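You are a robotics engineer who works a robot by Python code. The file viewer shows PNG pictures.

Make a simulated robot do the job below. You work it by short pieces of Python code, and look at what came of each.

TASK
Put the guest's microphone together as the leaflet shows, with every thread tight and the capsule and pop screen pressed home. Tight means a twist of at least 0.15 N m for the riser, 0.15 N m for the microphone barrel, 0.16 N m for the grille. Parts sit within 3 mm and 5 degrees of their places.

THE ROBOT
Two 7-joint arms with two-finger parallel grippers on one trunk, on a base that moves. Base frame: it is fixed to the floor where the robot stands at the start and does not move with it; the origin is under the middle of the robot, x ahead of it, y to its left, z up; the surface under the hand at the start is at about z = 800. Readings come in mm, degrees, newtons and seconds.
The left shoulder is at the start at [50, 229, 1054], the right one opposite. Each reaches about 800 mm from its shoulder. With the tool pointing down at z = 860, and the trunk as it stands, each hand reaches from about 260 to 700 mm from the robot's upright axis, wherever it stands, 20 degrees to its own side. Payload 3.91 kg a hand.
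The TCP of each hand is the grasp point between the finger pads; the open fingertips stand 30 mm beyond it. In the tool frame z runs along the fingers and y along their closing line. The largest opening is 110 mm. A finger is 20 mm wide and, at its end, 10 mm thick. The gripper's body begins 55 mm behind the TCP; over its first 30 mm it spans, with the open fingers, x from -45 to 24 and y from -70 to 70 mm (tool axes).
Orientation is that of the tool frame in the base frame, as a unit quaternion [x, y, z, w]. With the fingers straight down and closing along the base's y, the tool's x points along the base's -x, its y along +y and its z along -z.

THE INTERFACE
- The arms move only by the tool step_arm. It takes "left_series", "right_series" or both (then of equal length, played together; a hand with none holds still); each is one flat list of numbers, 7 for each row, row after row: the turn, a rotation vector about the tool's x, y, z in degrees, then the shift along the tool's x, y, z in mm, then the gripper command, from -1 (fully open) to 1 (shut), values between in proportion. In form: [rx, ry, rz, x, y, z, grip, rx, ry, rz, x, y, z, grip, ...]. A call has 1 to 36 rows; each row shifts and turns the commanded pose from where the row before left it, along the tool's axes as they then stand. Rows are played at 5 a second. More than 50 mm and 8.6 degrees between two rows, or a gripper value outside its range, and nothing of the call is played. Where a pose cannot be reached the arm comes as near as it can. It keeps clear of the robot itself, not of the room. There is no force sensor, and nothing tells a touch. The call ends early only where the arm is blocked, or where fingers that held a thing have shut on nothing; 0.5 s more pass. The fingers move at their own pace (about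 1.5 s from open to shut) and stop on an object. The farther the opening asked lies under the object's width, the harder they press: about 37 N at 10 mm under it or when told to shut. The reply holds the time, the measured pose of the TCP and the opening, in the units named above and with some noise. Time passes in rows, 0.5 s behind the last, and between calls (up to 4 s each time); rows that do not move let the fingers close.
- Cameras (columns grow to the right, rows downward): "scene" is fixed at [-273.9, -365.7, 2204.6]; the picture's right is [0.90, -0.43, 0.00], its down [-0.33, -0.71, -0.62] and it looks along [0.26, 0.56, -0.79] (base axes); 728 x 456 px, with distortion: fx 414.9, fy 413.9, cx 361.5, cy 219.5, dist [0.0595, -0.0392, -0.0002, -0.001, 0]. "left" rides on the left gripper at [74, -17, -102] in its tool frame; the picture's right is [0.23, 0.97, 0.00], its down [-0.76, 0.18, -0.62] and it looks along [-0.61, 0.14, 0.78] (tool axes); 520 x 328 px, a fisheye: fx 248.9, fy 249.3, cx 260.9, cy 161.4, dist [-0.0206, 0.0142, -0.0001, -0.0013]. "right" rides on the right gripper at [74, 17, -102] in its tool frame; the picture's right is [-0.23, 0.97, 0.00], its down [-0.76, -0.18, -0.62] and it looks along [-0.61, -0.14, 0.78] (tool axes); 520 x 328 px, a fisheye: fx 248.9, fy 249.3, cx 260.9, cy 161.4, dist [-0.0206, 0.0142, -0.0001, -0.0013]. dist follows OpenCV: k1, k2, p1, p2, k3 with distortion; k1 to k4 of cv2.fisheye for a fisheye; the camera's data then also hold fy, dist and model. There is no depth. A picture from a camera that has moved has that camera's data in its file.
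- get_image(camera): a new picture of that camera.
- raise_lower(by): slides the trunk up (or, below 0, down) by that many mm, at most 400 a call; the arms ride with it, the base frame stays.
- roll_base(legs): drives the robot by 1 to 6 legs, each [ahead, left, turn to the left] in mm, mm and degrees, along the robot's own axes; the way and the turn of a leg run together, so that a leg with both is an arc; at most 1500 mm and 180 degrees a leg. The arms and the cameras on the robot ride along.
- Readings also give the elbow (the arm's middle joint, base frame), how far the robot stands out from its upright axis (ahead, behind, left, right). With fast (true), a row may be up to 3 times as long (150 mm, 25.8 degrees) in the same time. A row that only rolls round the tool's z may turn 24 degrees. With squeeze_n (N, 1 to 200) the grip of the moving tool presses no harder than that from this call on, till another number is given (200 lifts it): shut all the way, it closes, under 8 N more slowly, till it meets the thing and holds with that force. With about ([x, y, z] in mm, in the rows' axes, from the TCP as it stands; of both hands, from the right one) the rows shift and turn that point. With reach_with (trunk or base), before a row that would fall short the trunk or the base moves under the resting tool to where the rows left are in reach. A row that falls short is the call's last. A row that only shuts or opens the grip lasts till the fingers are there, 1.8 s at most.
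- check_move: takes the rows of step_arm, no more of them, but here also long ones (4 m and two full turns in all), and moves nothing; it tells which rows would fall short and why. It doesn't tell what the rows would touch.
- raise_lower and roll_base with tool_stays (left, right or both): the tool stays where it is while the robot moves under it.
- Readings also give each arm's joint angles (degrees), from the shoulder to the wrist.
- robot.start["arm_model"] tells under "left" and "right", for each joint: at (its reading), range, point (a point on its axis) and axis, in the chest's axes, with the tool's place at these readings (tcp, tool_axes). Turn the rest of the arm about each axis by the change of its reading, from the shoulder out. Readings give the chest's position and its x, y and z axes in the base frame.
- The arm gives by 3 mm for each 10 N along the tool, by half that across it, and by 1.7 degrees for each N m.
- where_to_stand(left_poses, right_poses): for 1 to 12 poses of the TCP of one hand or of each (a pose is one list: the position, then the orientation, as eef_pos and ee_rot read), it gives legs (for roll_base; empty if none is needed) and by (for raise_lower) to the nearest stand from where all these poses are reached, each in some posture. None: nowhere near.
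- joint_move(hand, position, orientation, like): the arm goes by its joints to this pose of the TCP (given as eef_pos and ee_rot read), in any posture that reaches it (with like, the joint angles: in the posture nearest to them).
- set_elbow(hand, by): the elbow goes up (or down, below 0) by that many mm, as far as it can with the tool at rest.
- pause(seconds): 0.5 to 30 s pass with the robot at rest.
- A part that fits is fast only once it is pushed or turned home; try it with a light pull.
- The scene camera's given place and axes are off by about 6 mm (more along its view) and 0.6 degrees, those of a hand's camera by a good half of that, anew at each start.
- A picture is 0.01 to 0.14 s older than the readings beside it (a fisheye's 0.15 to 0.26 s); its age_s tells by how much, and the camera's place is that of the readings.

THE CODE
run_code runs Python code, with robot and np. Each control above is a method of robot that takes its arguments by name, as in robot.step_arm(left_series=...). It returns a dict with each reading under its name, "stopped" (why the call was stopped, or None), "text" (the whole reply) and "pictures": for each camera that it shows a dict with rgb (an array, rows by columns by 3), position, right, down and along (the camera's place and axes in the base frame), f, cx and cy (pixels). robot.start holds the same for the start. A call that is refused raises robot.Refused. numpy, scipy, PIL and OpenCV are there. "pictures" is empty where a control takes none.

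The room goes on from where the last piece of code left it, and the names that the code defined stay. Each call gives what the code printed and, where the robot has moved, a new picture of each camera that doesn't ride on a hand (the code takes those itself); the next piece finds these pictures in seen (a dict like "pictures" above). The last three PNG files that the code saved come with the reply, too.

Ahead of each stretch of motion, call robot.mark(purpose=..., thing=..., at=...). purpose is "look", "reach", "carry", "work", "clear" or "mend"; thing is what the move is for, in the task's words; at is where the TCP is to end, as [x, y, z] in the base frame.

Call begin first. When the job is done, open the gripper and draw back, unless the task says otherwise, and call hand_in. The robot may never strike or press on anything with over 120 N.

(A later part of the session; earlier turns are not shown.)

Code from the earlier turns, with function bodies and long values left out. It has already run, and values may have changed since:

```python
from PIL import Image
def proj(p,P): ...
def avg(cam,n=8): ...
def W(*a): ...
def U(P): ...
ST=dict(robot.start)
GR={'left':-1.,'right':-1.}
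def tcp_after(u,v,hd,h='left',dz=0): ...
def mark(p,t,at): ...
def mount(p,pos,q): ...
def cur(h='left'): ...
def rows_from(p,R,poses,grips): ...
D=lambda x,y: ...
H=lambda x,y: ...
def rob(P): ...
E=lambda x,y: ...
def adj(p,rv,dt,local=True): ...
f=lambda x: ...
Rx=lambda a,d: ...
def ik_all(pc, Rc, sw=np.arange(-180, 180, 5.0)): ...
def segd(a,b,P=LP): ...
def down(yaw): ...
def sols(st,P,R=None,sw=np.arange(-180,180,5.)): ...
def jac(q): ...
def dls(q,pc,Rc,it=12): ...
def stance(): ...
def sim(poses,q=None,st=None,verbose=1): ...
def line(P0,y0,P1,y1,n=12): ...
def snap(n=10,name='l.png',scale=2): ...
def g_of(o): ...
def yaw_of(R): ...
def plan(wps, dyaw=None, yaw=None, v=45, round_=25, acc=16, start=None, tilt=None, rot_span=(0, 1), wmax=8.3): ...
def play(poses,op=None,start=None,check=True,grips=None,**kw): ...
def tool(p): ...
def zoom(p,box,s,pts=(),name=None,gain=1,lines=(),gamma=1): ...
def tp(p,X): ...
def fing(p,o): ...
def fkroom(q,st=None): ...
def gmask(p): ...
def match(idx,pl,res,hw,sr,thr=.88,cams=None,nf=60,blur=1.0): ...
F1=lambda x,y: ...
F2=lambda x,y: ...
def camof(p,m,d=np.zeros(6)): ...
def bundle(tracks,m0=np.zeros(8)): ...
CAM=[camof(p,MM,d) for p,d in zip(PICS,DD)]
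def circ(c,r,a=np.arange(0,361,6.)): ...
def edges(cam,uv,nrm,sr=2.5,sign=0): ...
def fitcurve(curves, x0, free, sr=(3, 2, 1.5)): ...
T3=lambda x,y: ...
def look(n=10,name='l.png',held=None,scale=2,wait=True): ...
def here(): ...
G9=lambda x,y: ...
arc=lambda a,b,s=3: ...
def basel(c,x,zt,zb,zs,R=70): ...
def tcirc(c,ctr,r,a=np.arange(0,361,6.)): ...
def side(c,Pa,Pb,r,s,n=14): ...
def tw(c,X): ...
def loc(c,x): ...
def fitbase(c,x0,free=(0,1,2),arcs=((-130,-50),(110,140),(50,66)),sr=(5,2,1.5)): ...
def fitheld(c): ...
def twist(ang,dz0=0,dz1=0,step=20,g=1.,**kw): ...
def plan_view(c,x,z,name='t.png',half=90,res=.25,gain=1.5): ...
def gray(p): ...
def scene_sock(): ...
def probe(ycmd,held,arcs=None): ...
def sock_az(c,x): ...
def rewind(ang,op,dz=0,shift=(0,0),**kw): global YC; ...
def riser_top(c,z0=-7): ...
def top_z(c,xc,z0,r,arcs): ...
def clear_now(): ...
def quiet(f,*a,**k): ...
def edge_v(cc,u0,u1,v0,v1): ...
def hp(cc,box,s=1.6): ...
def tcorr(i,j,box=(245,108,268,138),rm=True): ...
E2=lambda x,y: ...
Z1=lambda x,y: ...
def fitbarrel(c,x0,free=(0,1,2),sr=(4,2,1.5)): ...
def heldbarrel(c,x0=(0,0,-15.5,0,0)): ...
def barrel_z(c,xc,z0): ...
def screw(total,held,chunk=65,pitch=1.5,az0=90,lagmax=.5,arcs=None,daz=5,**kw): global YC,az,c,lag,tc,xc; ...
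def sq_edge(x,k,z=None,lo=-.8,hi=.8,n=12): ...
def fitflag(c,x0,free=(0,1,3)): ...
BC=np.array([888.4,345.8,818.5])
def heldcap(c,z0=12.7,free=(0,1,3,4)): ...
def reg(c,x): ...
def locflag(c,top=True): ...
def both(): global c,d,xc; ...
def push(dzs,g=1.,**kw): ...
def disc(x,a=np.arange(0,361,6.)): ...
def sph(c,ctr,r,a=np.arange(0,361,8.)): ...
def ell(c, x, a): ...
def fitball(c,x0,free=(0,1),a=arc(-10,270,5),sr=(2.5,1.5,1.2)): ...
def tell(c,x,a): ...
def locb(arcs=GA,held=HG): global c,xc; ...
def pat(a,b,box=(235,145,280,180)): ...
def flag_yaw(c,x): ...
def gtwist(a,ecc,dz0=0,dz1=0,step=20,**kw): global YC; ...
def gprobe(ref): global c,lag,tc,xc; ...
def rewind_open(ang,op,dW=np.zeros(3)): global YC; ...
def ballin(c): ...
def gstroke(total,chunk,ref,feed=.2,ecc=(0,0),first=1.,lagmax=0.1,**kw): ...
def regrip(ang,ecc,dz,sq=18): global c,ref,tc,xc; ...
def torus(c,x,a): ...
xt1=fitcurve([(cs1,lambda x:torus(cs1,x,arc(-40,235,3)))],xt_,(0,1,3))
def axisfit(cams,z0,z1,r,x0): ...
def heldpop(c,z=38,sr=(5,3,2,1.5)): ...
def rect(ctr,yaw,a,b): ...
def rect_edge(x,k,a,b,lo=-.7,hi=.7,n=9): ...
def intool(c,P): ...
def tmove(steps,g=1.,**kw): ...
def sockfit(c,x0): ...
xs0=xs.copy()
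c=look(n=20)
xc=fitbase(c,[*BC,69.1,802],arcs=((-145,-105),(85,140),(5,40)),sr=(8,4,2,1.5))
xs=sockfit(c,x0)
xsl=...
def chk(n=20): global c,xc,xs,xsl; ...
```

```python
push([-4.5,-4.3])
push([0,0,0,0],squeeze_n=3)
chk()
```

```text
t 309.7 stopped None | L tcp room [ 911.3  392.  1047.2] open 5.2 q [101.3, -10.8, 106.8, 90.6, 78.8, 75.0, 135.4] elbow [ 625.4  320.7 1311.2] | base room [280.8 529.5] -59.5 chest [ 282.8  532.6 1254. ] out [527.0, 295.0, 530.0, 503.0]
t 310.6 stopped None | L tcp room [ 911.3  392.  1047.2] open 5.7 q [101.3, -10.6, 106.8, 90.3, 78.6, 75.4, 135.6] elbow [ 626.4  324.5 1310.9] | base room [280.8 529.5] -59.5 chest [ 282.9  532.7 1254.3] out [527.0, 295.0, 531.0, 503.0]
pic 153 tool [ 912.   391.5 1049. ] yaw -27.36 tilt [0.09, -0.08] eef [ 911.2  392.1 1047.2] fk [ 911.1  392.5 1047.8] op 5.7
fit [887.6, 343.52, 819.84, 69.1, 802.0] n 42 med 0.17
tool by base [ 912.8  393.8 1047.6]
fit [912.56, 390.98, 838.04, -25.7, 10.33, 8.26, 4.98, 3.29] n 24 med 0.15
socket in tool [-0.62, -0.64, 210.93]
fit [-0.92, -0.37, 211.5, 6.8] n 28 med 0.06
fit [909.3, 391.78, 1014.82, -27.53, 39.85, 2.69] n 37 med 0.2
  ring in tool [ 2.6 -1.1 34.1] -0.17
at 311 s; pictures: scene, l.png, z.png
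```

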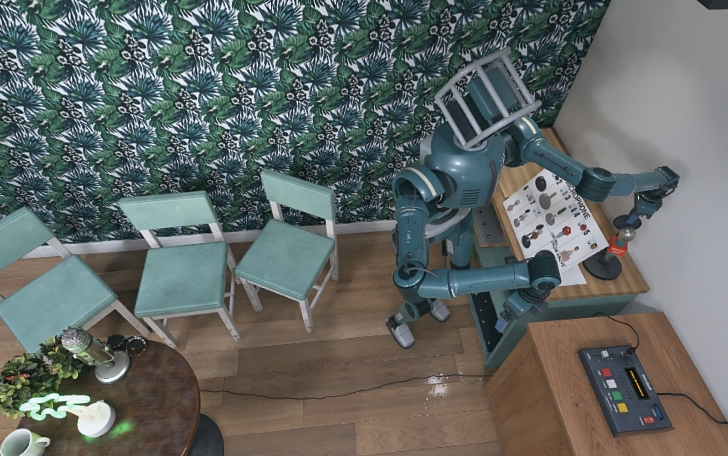

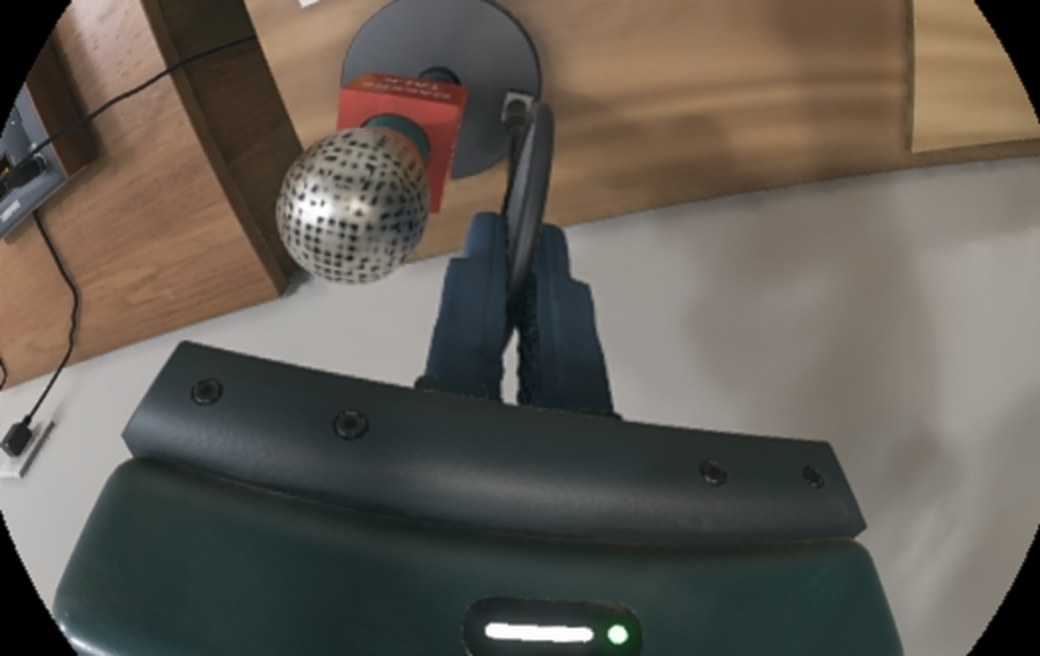

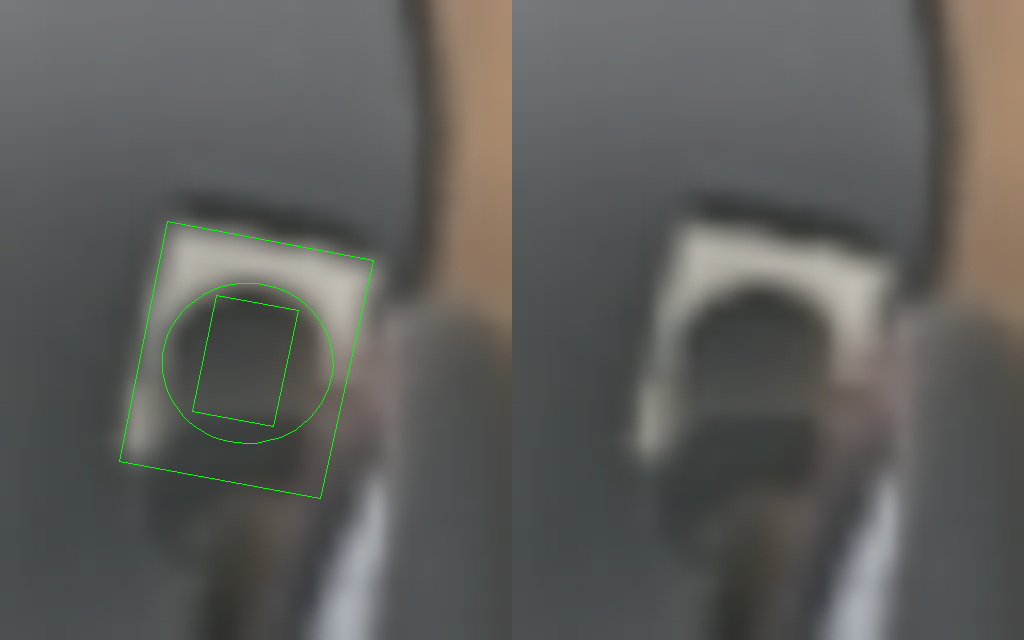

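```python
cA=c
push([-2,-2,-2,0])
chk()
Image.fromarray(np.hstack([zoom(cA,(235,35,290,120),10,gain=2),zoom(c,(235,35,290,120),10,gain=2)])).save('z2.png')
def ringtop(c):
    g=gray(c); col=g[44:60,270:273].mean(1); d=-np.diff(col); k=d.argmax(); w=np.clip(d[k-2:k+3],0,None); return 44+.5+(w*np.arange(k-2,k+3)).sum()/w.sum()
for cc in (CAM[150],CAM[152],cA,c): print(round(ringtop(cc),2))
for z in (40,43,46): print(z,proj(c,torus(c,[*U(tw(c,[.7,.7,z])),yaw_of(c['tool'][1]),*xt1[4:]],arc(150,260,3)))[:,1].min())
```

```text
t 312.1 stopped None | L tcp room [ 912.   394.5 1051.7] open 5.9 q [101.5, -10.6, 106.5, 90.2, 78.2, 75.8, 135.8] elbow [ 627.2  324.1 1310.1] | base room [280.7 529.5] -59.5 chest [ 282.8  532.6 1254.2] out [527.0, 295.0, 531.0, 503.0]
pic 154 tool [ 911.   393.7 1052.5] yaw -27.21 tilt [0.19, -0.1] eef [ 912.3  394.5 1052.1] fk [ 912.1  392.6 1052. ] op 5.8
fit [885.79, 345.47, 819.65, 69.1, 802.0] n 42 med 0.19
tool by base [ 913.6  394.  1051.3]
fit [910.64, 392.77, 837.85, -25.7, 10.33, 8.26, 4.98, 3.29] n 25 med 0.09
socket in tool [-0.09, -1.82, 214.61]
fit [0.36, -1.61, 211.5, 6.8] n 28 med 0.15
fit [908.57, 394.32, 1017.99, -26.1, 39.85, 2.69] n 32 med 0.28
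  ring in tool [ 2.5 -0.7 34.5] 1.11
51.18
51.29
51.62
51.45
40 51.127020422633805
43 50.12044451722906
46 49.155684205641435
at 313 s; pictures: scene, l.png, z.png, z2.png
```

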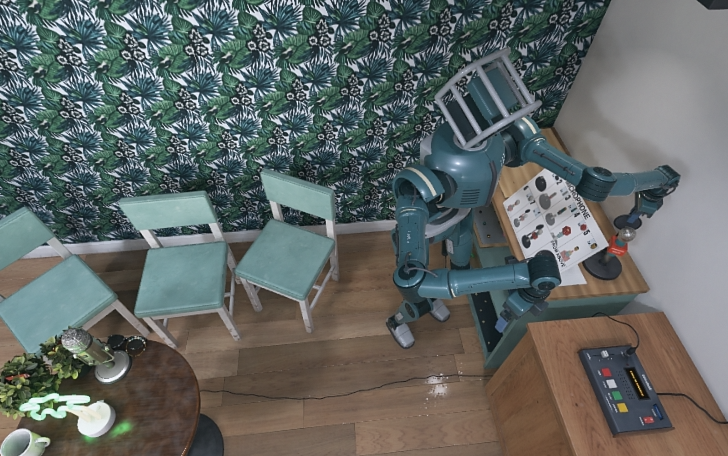

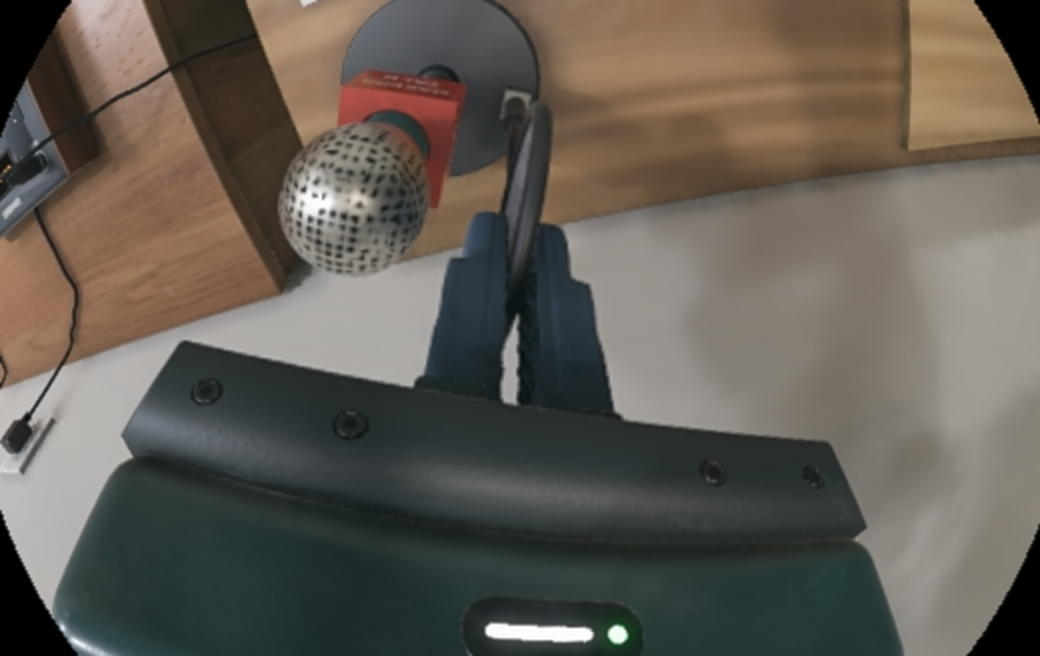

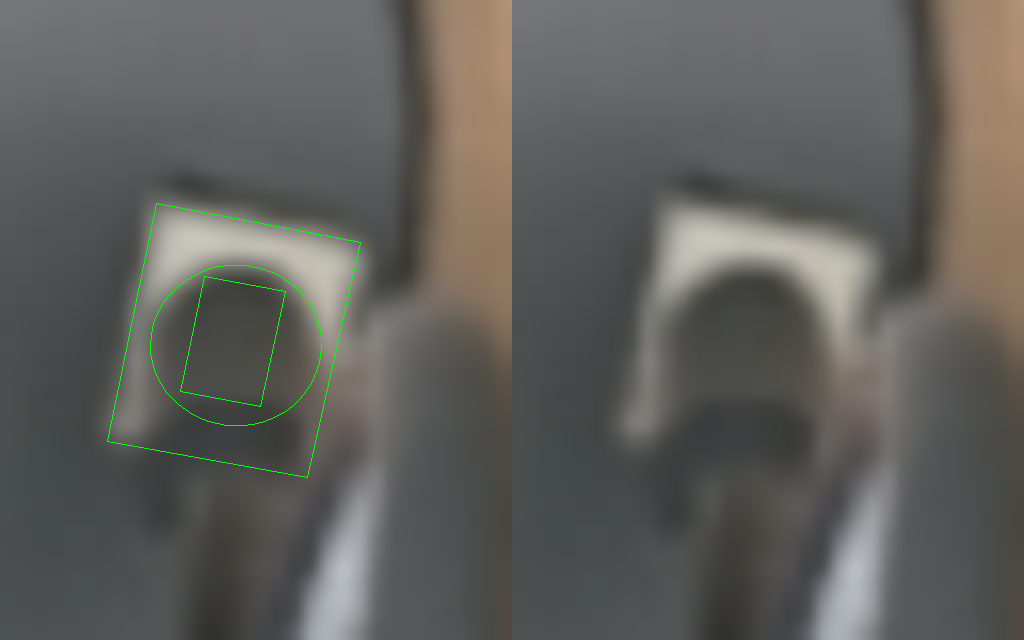

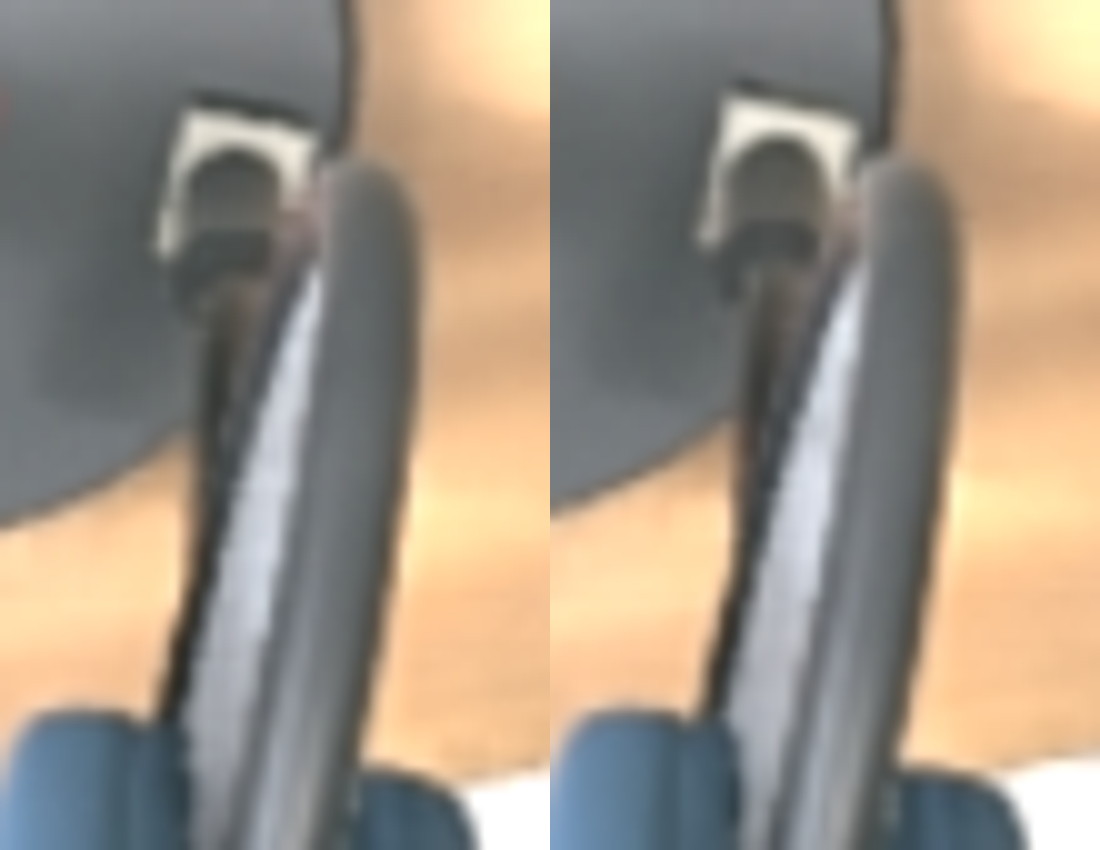

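```python
cB=look(n=30,wait=False)
Image.fromarray(np.hstack([zoom(cc,(235,95,290,185),8,gain=2.6) for cc in (CAM[152],cA,cB)])).save('z.png')
Image.fromarray(np.hstack([zoom(cc,(130,25,290,150),4,gain=1.6) for cc in (cA,cB)])).save('z2.png')
def ballfit(c):
    # silhouette of the grille ball
    def sil(x):
        C=tw(c,x[:3]); d=C-c['position']; D=np.linalg.norm(d); d/=D; e1=np.cross(d,c['down']); e1/=np.linalg.norm(e1); e2=np.cross(d,e1); r=x[3]; a=np.radians(np.arange(-110,40,4.))[:,None]
        return C-d*r*r/D+r*np.sqrt(1-r*r/D/D)*(np.cos(a)*e1+np.sin(a)*e2)
    x0=[*intool(c,[888,344.5,1008]),26]
    x=fitcurve([(c,sil)],x0,(0,1,2),sr=(4,2,1.5)); return x,proj(c,sil(x))
for cc in (CAM[152],cA,cB):
    x,uv=ballfit(cc); print(uv[[0,len(uv)//2,-1]])
```

```text
pic 155 tool [ 911.   393.7 1052.5] yaw -27.21 tilt [0.19, -0.1] eef [ 912.3  394.5 1052.1] fk [ 912.1  392.6 1052. ] op 5.8
fit [-7.55, -58.41, 48.92, 26.0] n 37 med 0.22
[[184.7 138.8]
 [143.2 124.4]
 [146.8  80.8]]
fit [-9.97, -60.49, 52.92, 26.0] n 35 med 0.19
[[183.1 138. ]
 [142.8 124. ]
 [146.3  81.6]]
fit [-3.08, -56.2, 46.4, 26.0] n 36 med 0.22
[[187.1 136. ]
 [144.6 121.3]
 [148.3  76.5]]
at 313 s; pictures: l.png, z.png, z2.png
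```

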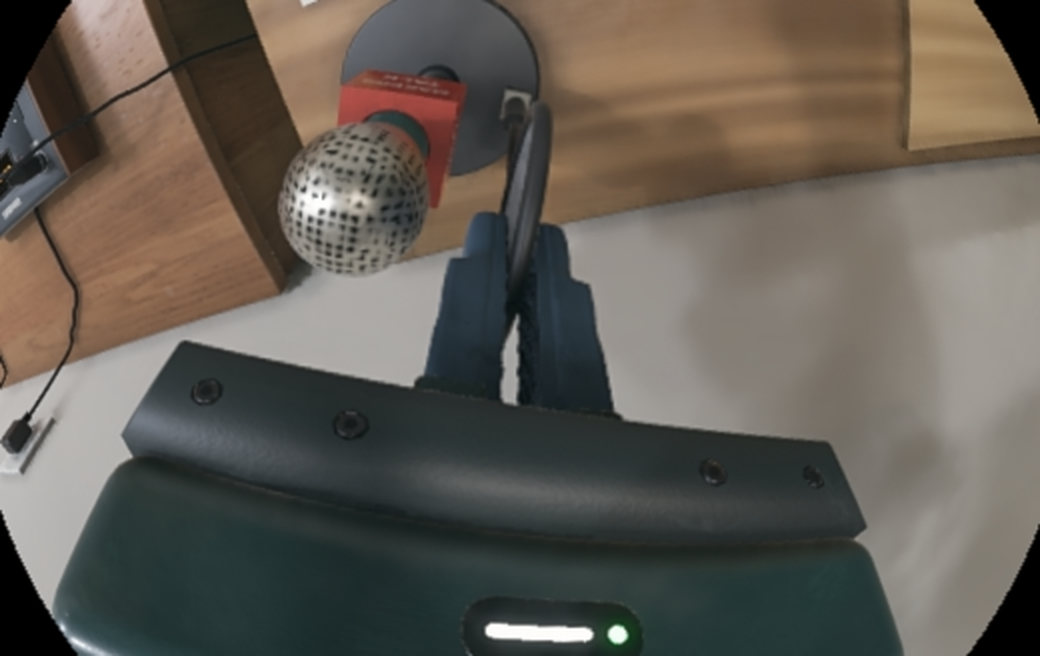

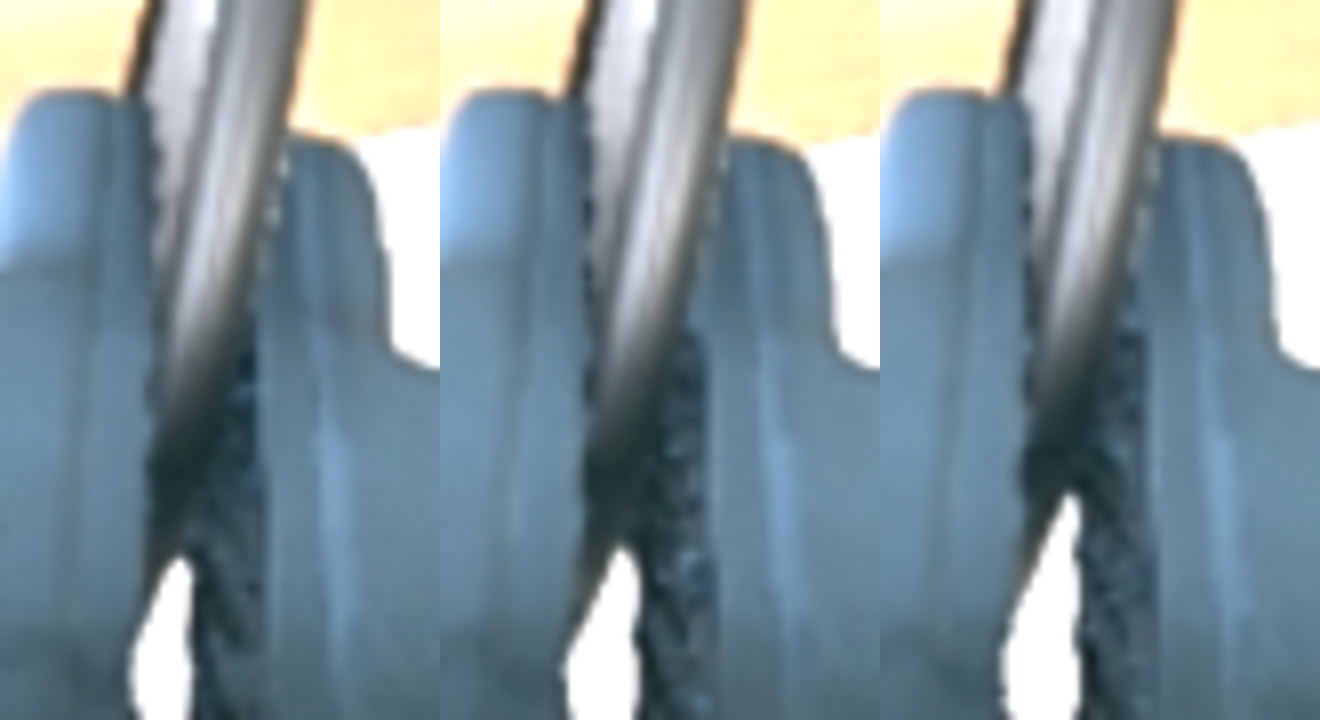

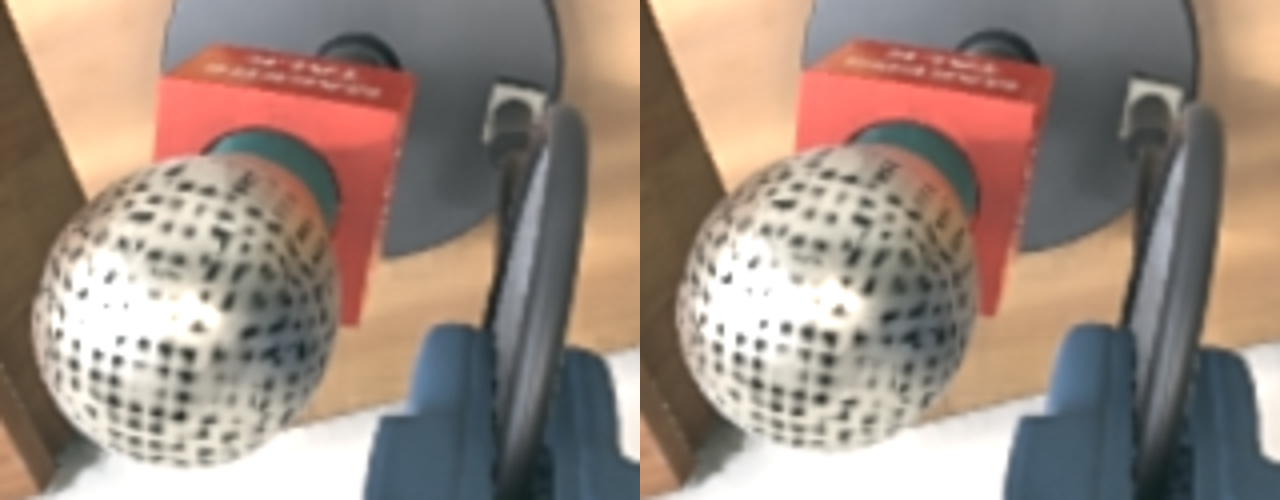

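```python
mark('clear','pop screen',W(845,428,1175))
push([0],g=g_of(26),squeeze_n=200); GR['left']=g_of(26)
chk()
print(ringtop(c))
Image.fromarray(np.hstack([zoom(cc,(130,25,310,190),4,gain=1.6) for cc in (cB,c)])).save('z2.png')
print('flag',flag_yaw(c,xc),'socket az',np.degrees(np.arctan2(*(xs[:2]-xc[:2])[::-1])))
```

```text
t 313.4 stopped None | L tcp room [ 910.2  392.7 1053.4] open 26.1 q [101.7, -10.7, 106.3, 90.3, 78.1, 75.9, 135.8] elbow [ 623.3  325.3 1312.2] | base room [280.8 529.5] -59.5 chest [ 282.3  532.7 1254.3] out [527.0, 295.0, 531.0, 503.0]
pic 156 tool [ 913.   391.7 1054.5] yaw -27.2 tilt [0.16, -0.21] eef [ 910.   392.8 1053.1] fk [ 911.1  392.7 1053.2] op 26.1
fit [889.12, 343.53, 819.51, 69.1, 802.0] n 41 med 0.16
tool by base [ 912.3  394.  1053.5]
fit [913.9, 390.99, 837.7, -25.7, 10.33, 8.26, 4.98, 3.29] n 25 med 0.13
socket in tool [-0.71, -1.14, 216.82]
fit [0.27, -1.23, 211.5, 6.8] n 28 med 0.17
fit [913.62, 391.94, 1009.87, -27.33, 39.85, 2.69] n 37 med 0.18
  ring in tool [-0.4  0.3 44.7] -0.13
51.513689509117796
flag -29.5 socket az 62.427956284419594
at 314 s; pictures: scene, l.png, z.png, z2.png
```

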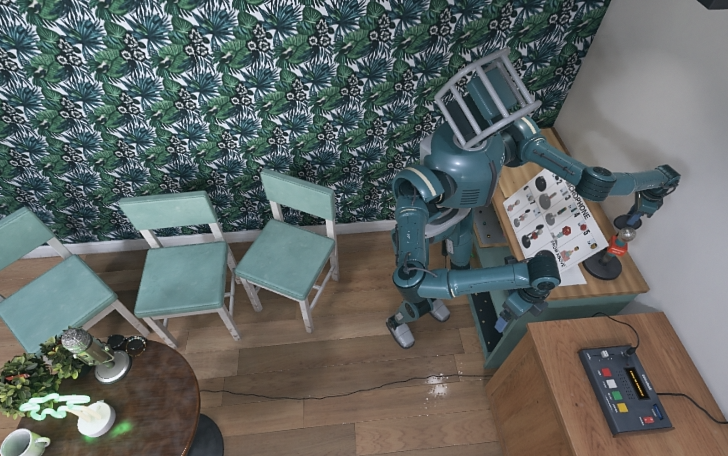

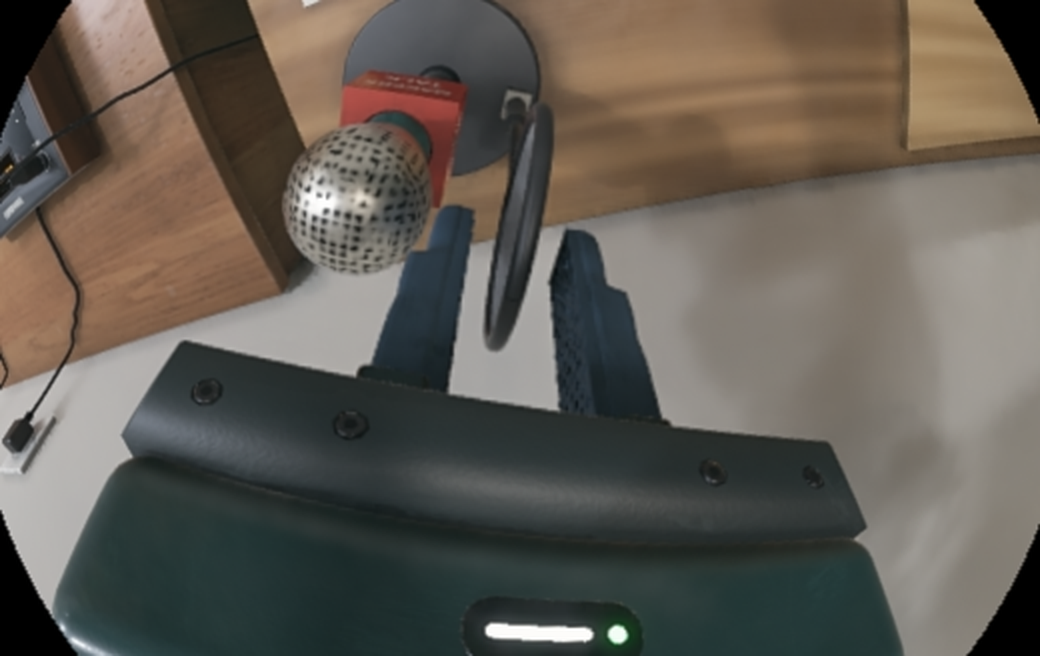

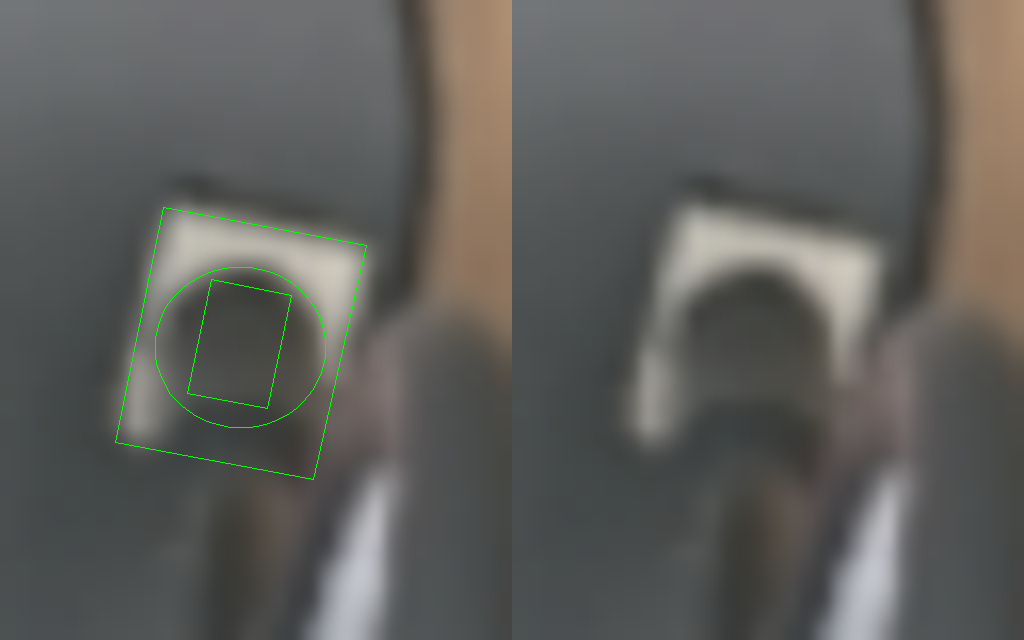

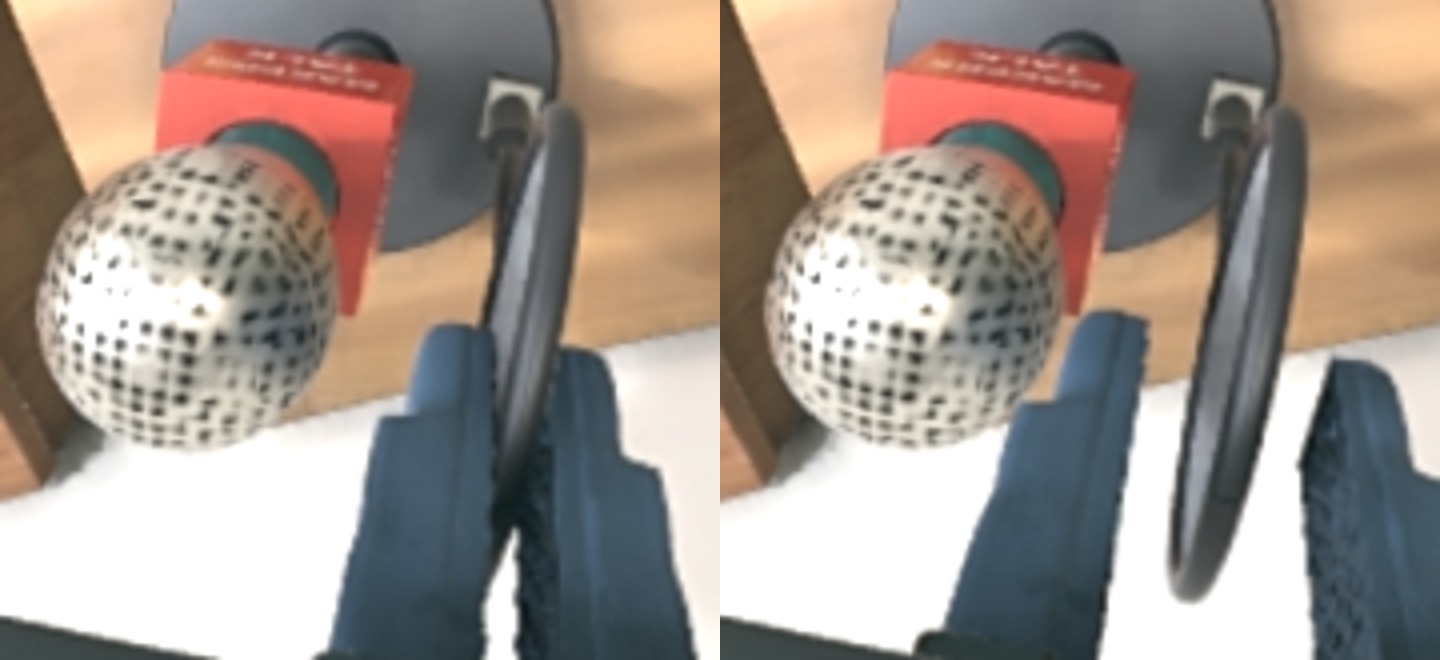

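```python
print(xt1)
c=look(n=30,wait=False); xc=fitbase(c,[*BC,69.1,802],arcs=((-145,-105),(85,150),(5,40)),sr=(8,4,2,1.5)); cr=reg(c,xc)
x0=[912.9,394.2,1008.8,-27.3,*xt1[4:]]
zoom(c,(225,40,295,185),6,name='z.png',gain=1.8,pts=list(proj(cr,torus(cr,x0,arc(0,360,6)))))
xf=[888.6,345.8,956,-28.,25.]
L=[proj(cr,sq_edge(xf,k,None,-1,1,10)) for k in range(4)]+[proj(cr,sq_edge([*xf[:2],916,*xf[3:]],k,None,-1,1,10)) for k in range(4)]
zoom(c,(160,25,245,112),10,name='z2.png',gain=1.5,lines=L); print([l[[0,-1]].round(0).tolist() for l in L])
```

```text
[ 901.8 1022.1 1002.1    1.6   39.8    2.7]
pic 157 tool [ 913.   391.7 1054.5] yaw -27.2 tilt [0.16, -0.21] eef [ 910.   392.8 1053.1] fk [ 911.1  392.7 1053.2] op 26.1
fit [889.11, 343.55, 819.54, 69.1, 802.0] n 41 med 0.17
[[[167.0, 95.0], [219.0, 104.0]], [[219.0, 104.0], [230.0, 52.0]], [[230.0, 52.0], [172.0, 43.0]], [[172.0, 43.0], [167.0, 95.0]], [[179.0, 80.0], [225.0, 88.0]], [[225.0, 88.0], [234.0, 43.0]], [[234.0, 43.0], [185.0, 34.0]], [[185.0, 34.0], [179.0, 80.0]]]
at 314 s; pictures: l.png, z.png, z2.png
```

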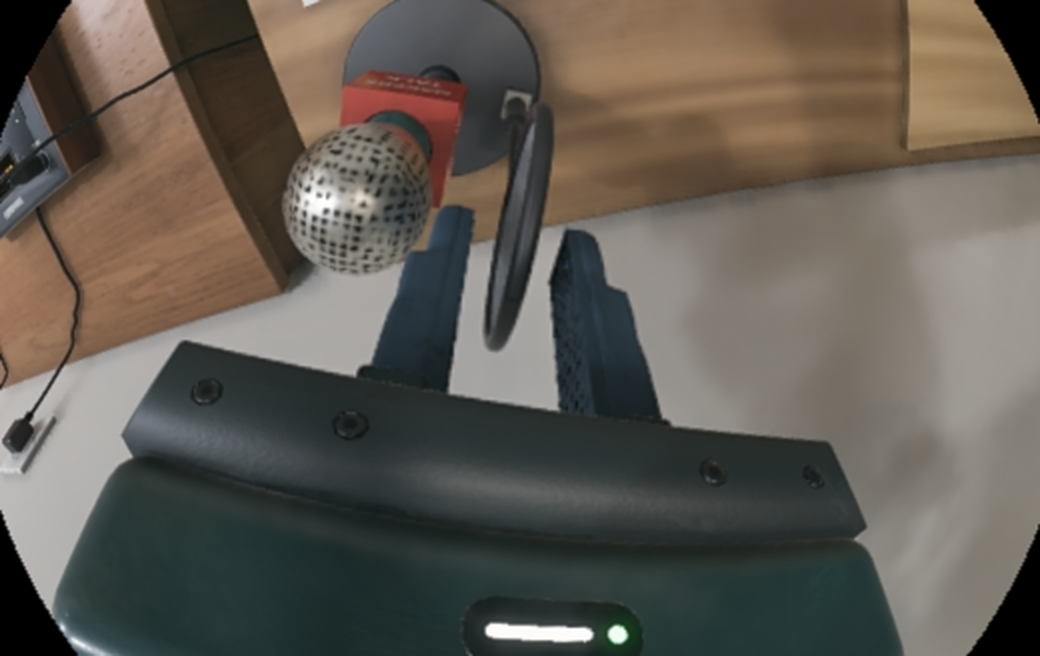

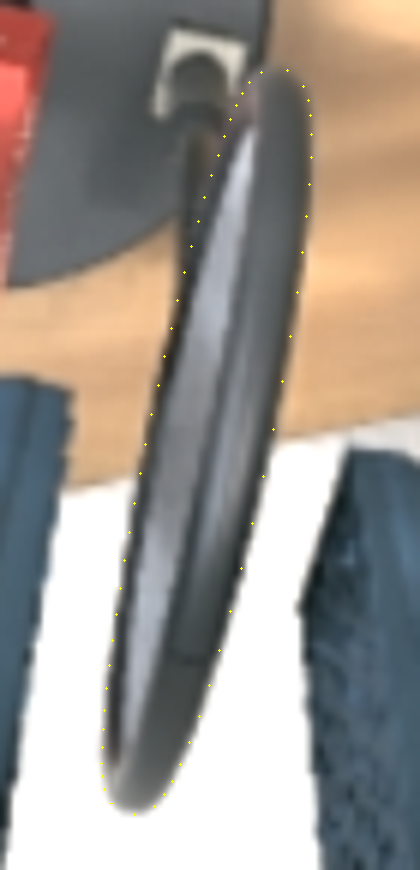

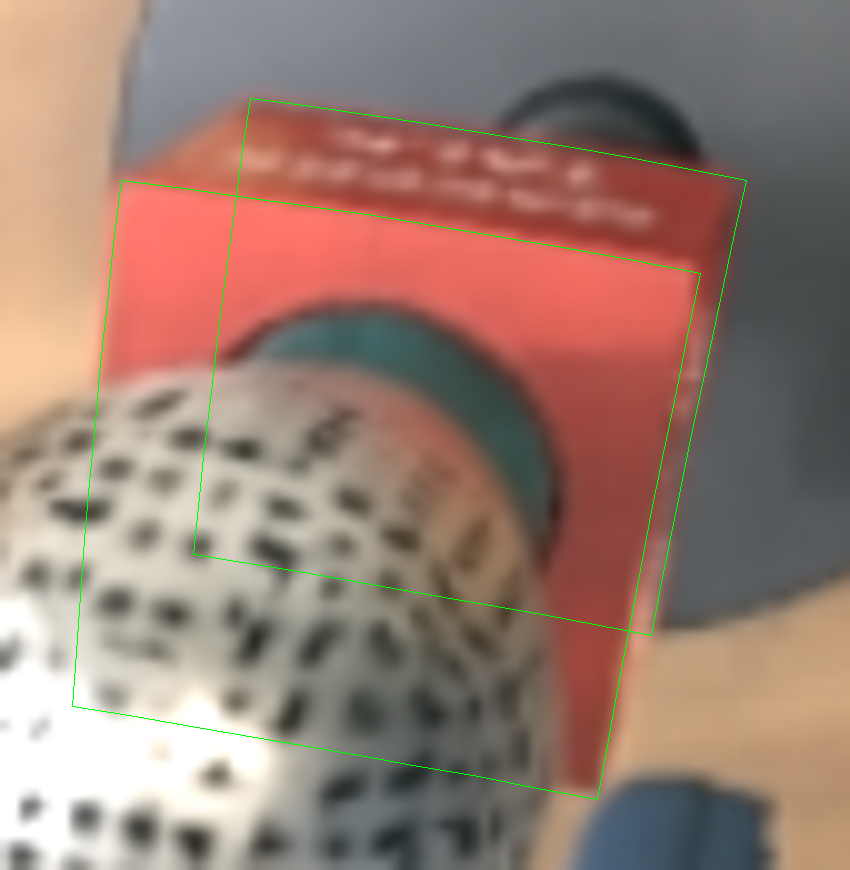

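```python
t,R=loc(c,xc); P=U(t)
ps=plan([(P[0],P[1],1125),(845,428,1175)],start=(t,R),v=32,acc=12,round_=15)
for p,r in ps: print(U(p).round(1))
sim(ps)
gr=[g_of(26) if U(p)[2]<1120 else -1. for p,r in ps]; print(gr)
play(ps,start=(t,R),grips=gr)
c=look(n=20)
zoom(c,(170,40,330,200),6,name='z.png',gain=1.5)
s=avg('scene',12); zoom(s,(560,170,680,290),8,name='s.png',gain=1.2)
```

```text
tool by base [ 912.3  394.  1053.5]
[ 912.3  394.  1063.7]
[ 912.3  394.  1084.2]
[ 911.1  394.6 1110.9]
[ 900.9  399.8 1132. ]
[ 881.6  409.5 1147.8]
[ 863.3  418.7 1161.4]
[ 851.1  424.9 1170.5]
[ 845.  428. 1175.]
sim end [ 845.  428. 1175.] q [115.3 -20.9  97.2 105.9  66.7  85.9 129.7] elbow [ 562.2  327.  1378.8] minclear 98 maxstep 5.0 err 0.0
[0.5272727272727273, 0.5272727272727273, 0.5272727272727273, -1.0, -1.0, -1.0, -1.0, -1.0]
t 316.0 stopped None | L tcp room [ 843.5  426.1 1173.7] open 110.0 q [115.1, -21.5, 97.2, 106.5, 67.1, 85.7, 129.6] elbow [ 559.4  327.8 1377.4] | base room [280.8 529.5] -59.5 chest [ 282.8  531.6 1255.1] out [527.0, 295.0, 494.0, 504.0]
  rows 8 miss [-1.5 -1.9 -1.3] [-0.  -0.1  0.1]
pic 158 tool [ 843.9  425.3 1175.6] yaw -27.26 tilt [-0.16, -0.1] eef [ 843.9  426.3 1173.8] fk [ 843.6  426.  1174.1] op 110.0
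at 316 s; pictures: scene, l.png, z.png, s.png
```

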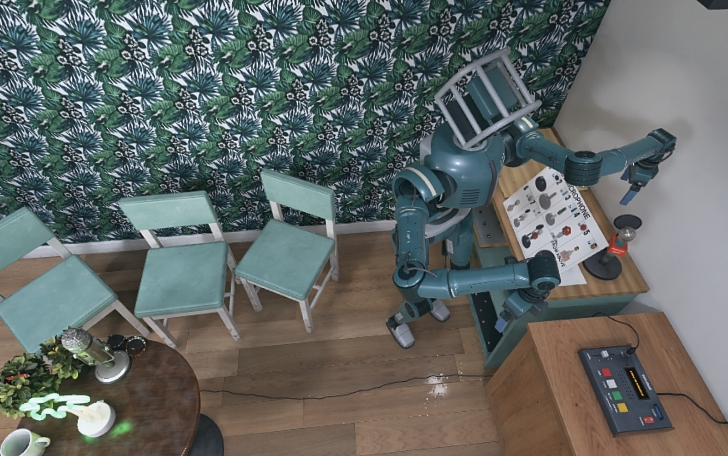

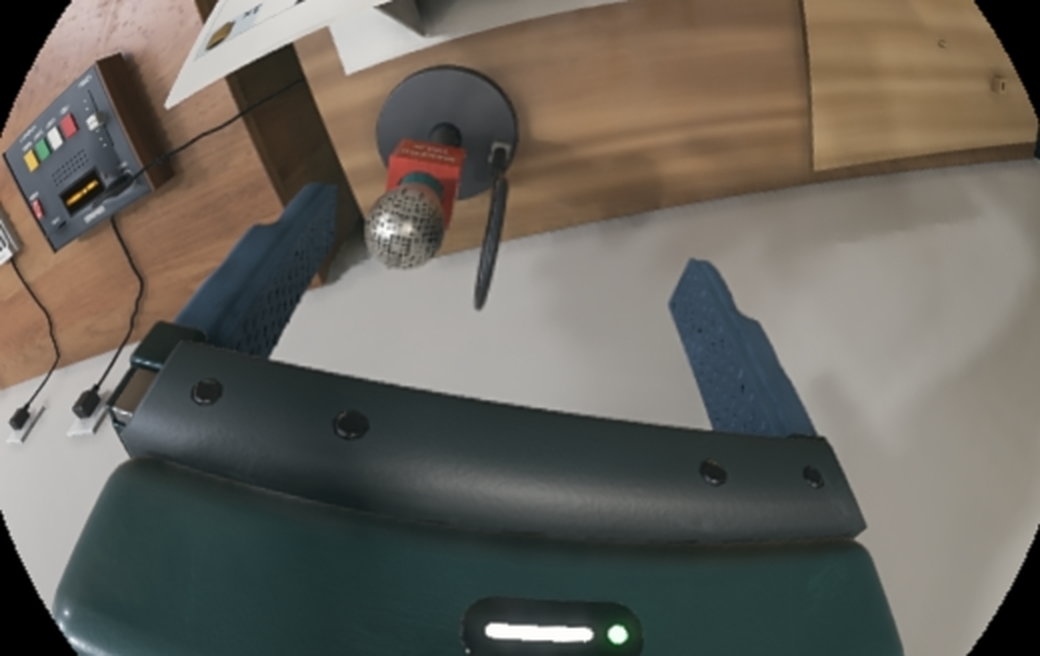

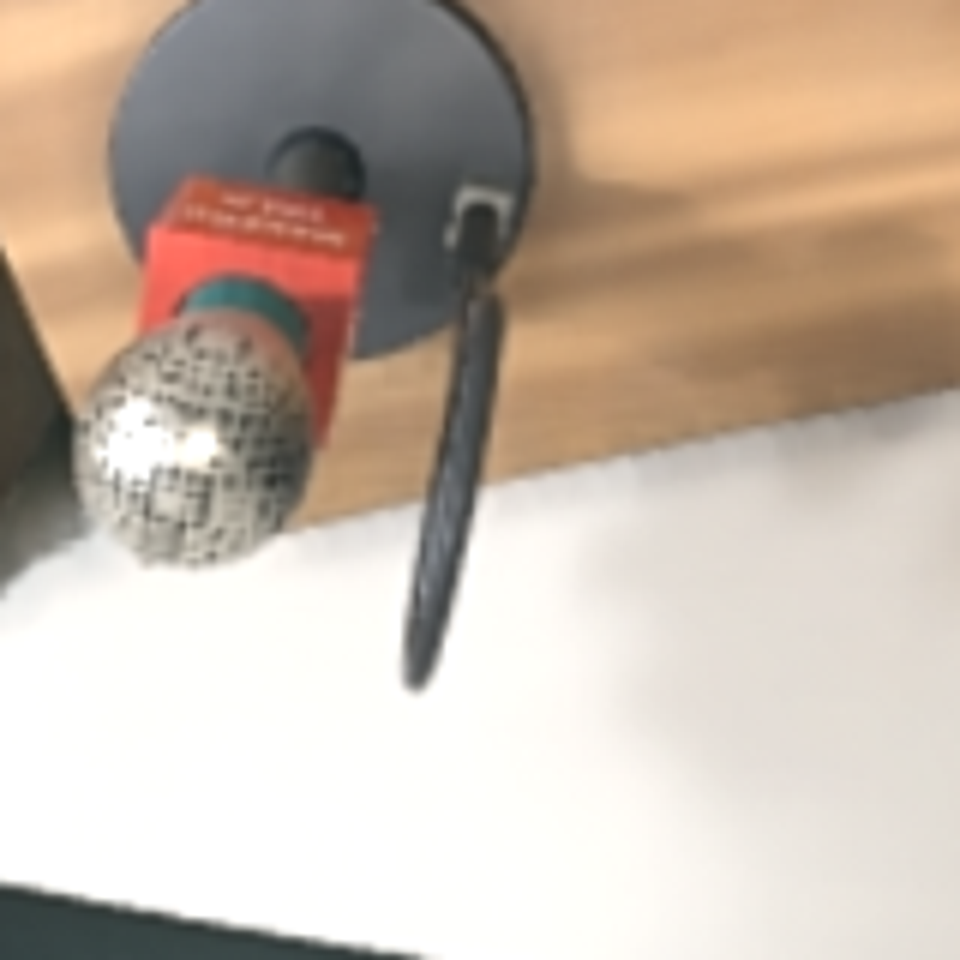

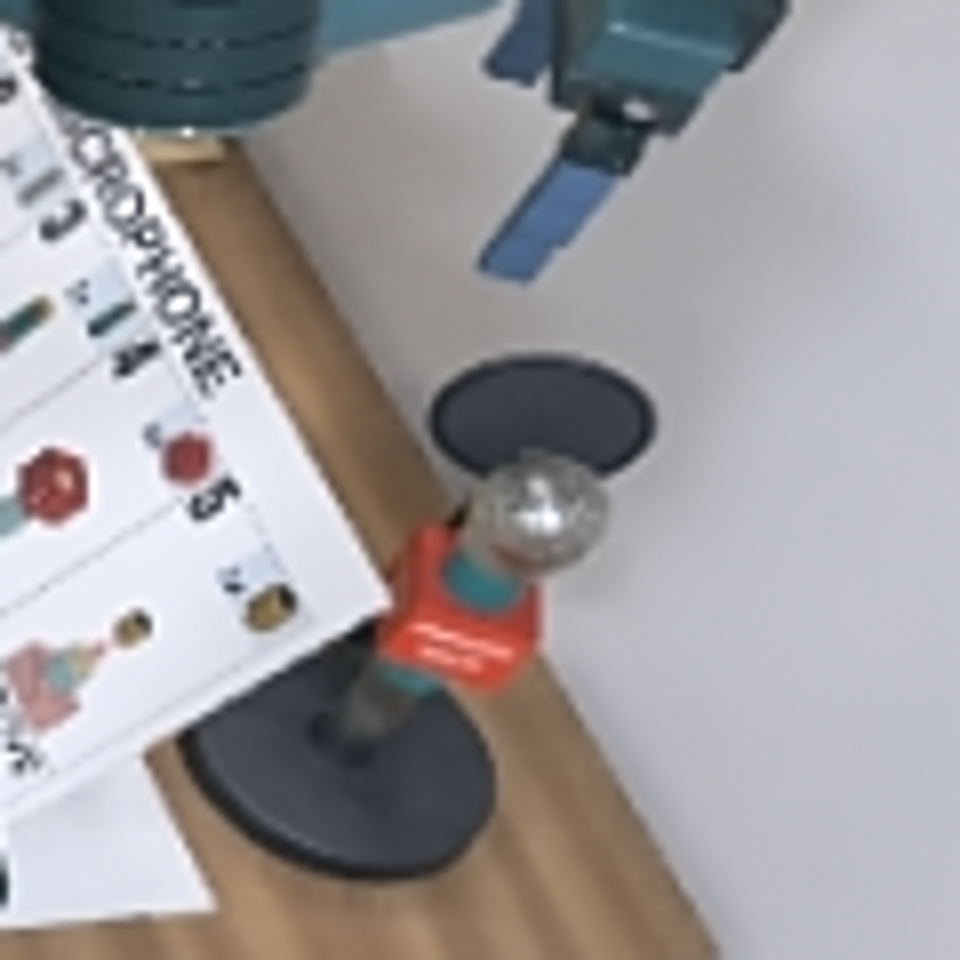

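```python
xc2=fitbase(c,[*BC,69.1,802],arcs=((-135,-75),(95,140),(0,35)),sr=(6,3,2,1.5)); cr2=reg(c,xc2)
xr=fitcurve([(cr,lambda x:torus(cr,x,arc(0,356,4))),(cr2,lambda x:torus(cr2,x,arc(0,356,4)))],[912.9,394.2,1008.8,-27.3,*xt1[4:]],(0,1,2,3),sr=(2,1.5))
print('ring az',np.degrees(np.arctan2(xr[1]-BC[1],xr[0]-BC[0])),'r',np.hypot(xr[1]-BC[1],xr[0]-BC[0]),'flag',flag_yaw(c,xc2))
s0=robot.start['pictures']['scene']
Image.fromarray(np.hstack([zoom(s0,(470,110,728,456),3,gain=1.15),zoom(s,(470,110,728,456),3,gain=1.15)])).save('s.png')
print(ST['left_opening'],ST['right_opening'])
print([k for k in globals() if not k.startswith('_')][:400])
```

```text
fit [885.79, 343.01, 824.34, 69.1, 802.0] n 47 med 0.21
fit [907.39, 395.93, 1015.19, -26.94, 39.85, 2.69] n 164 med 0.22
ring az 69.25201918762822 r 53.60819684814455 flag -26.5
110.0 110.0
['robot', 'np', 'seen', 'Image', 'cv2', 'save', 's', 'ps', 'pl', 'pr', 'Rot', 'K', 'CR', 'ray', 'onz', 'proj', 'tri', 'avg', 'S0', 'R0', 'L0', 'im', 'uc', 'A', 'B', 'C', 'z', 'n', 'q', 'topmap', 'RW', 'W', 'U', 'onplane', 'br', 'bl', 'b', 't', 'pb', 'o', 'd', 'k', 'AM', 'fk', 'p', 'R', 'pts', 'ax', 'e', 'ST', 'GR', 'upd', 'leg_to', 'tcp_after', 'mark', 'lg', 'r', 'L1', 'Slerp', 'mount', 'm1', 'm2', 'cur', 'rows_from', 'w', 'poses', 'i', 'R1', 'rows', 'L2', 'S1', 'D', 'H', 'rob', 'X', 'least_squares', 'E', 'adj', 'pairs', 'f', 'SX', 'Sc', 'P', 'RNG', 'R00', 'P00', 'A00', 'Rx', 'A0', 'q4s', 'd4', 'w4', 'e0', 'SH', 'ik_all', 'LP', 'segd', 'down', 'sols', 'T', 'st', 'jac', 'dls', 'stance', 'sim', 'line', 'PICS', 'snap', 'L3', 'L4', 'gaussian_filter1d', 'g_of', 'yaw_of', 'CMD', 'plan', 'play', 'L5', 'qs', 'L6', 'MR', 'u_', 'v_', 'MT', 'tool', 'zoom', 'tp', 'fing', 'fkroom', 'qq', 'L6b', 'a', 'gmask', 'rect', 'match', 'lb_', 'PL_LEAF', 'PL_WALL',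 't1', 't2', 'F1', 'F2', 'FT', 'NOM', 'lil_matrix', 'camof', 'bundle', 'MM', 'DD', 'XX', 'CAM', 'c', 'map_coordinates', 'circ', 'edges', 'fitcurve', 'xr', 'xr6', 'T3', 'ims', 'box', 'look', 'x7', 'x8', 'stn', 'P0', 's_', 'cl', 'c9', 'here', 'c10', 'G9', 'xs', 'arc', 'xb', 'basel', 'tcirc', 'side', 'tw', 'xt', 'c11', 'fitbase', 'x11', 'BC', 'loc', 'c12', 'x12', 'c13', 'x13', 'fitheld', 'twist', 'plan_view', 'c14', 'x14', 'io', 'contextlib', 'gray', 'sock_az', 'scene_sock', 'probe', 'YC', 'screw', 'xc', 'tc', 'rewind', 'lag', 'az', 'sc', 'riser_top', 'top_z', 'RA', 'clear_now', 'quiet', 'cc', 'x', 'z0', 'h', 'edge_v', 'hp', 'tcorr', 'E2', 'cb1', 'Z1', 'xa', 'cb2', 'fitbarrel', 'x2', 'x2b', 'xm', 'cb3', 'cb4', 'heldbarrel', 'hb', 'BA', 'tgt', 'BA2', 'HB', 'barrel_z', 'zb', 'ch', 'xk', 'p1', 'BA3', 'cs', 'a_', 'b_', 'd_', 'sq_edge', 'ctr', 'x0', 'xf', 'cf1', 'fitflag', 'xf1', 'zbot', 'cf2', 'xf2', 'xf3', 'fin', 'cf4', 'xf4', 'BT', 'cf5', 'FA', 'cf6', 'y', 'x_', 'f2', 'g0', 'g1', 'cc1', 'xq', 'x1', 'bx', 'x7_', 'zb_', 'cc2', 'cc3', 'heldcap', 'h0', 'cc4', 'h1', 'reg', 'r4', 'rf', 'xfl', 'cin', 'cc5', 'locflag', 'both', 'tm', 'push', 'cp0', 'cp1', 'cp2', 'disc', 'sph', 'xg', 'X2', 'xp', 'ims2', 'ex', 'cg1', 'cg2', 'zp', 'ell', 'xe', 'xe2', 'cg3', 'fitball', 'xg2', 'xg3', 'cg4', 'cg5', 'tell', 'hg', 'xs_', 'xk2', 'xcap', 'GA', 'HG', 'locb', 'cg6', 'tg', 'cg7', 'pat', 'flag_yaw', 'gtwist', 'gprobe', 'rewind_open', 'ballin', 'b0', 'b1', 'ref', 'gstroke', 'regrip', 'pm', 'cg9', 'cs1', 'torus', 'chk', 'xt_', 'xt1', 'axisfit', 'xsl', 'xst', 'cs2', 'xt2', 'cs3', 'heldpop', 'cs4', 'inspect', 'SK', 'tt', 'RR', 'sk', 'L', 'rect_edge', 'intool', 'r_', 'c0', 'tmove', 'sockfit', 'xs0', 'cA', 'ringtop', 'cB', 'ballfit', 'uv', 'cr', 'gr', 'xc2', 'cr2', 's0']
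at 316 s; pictures: s.png
```

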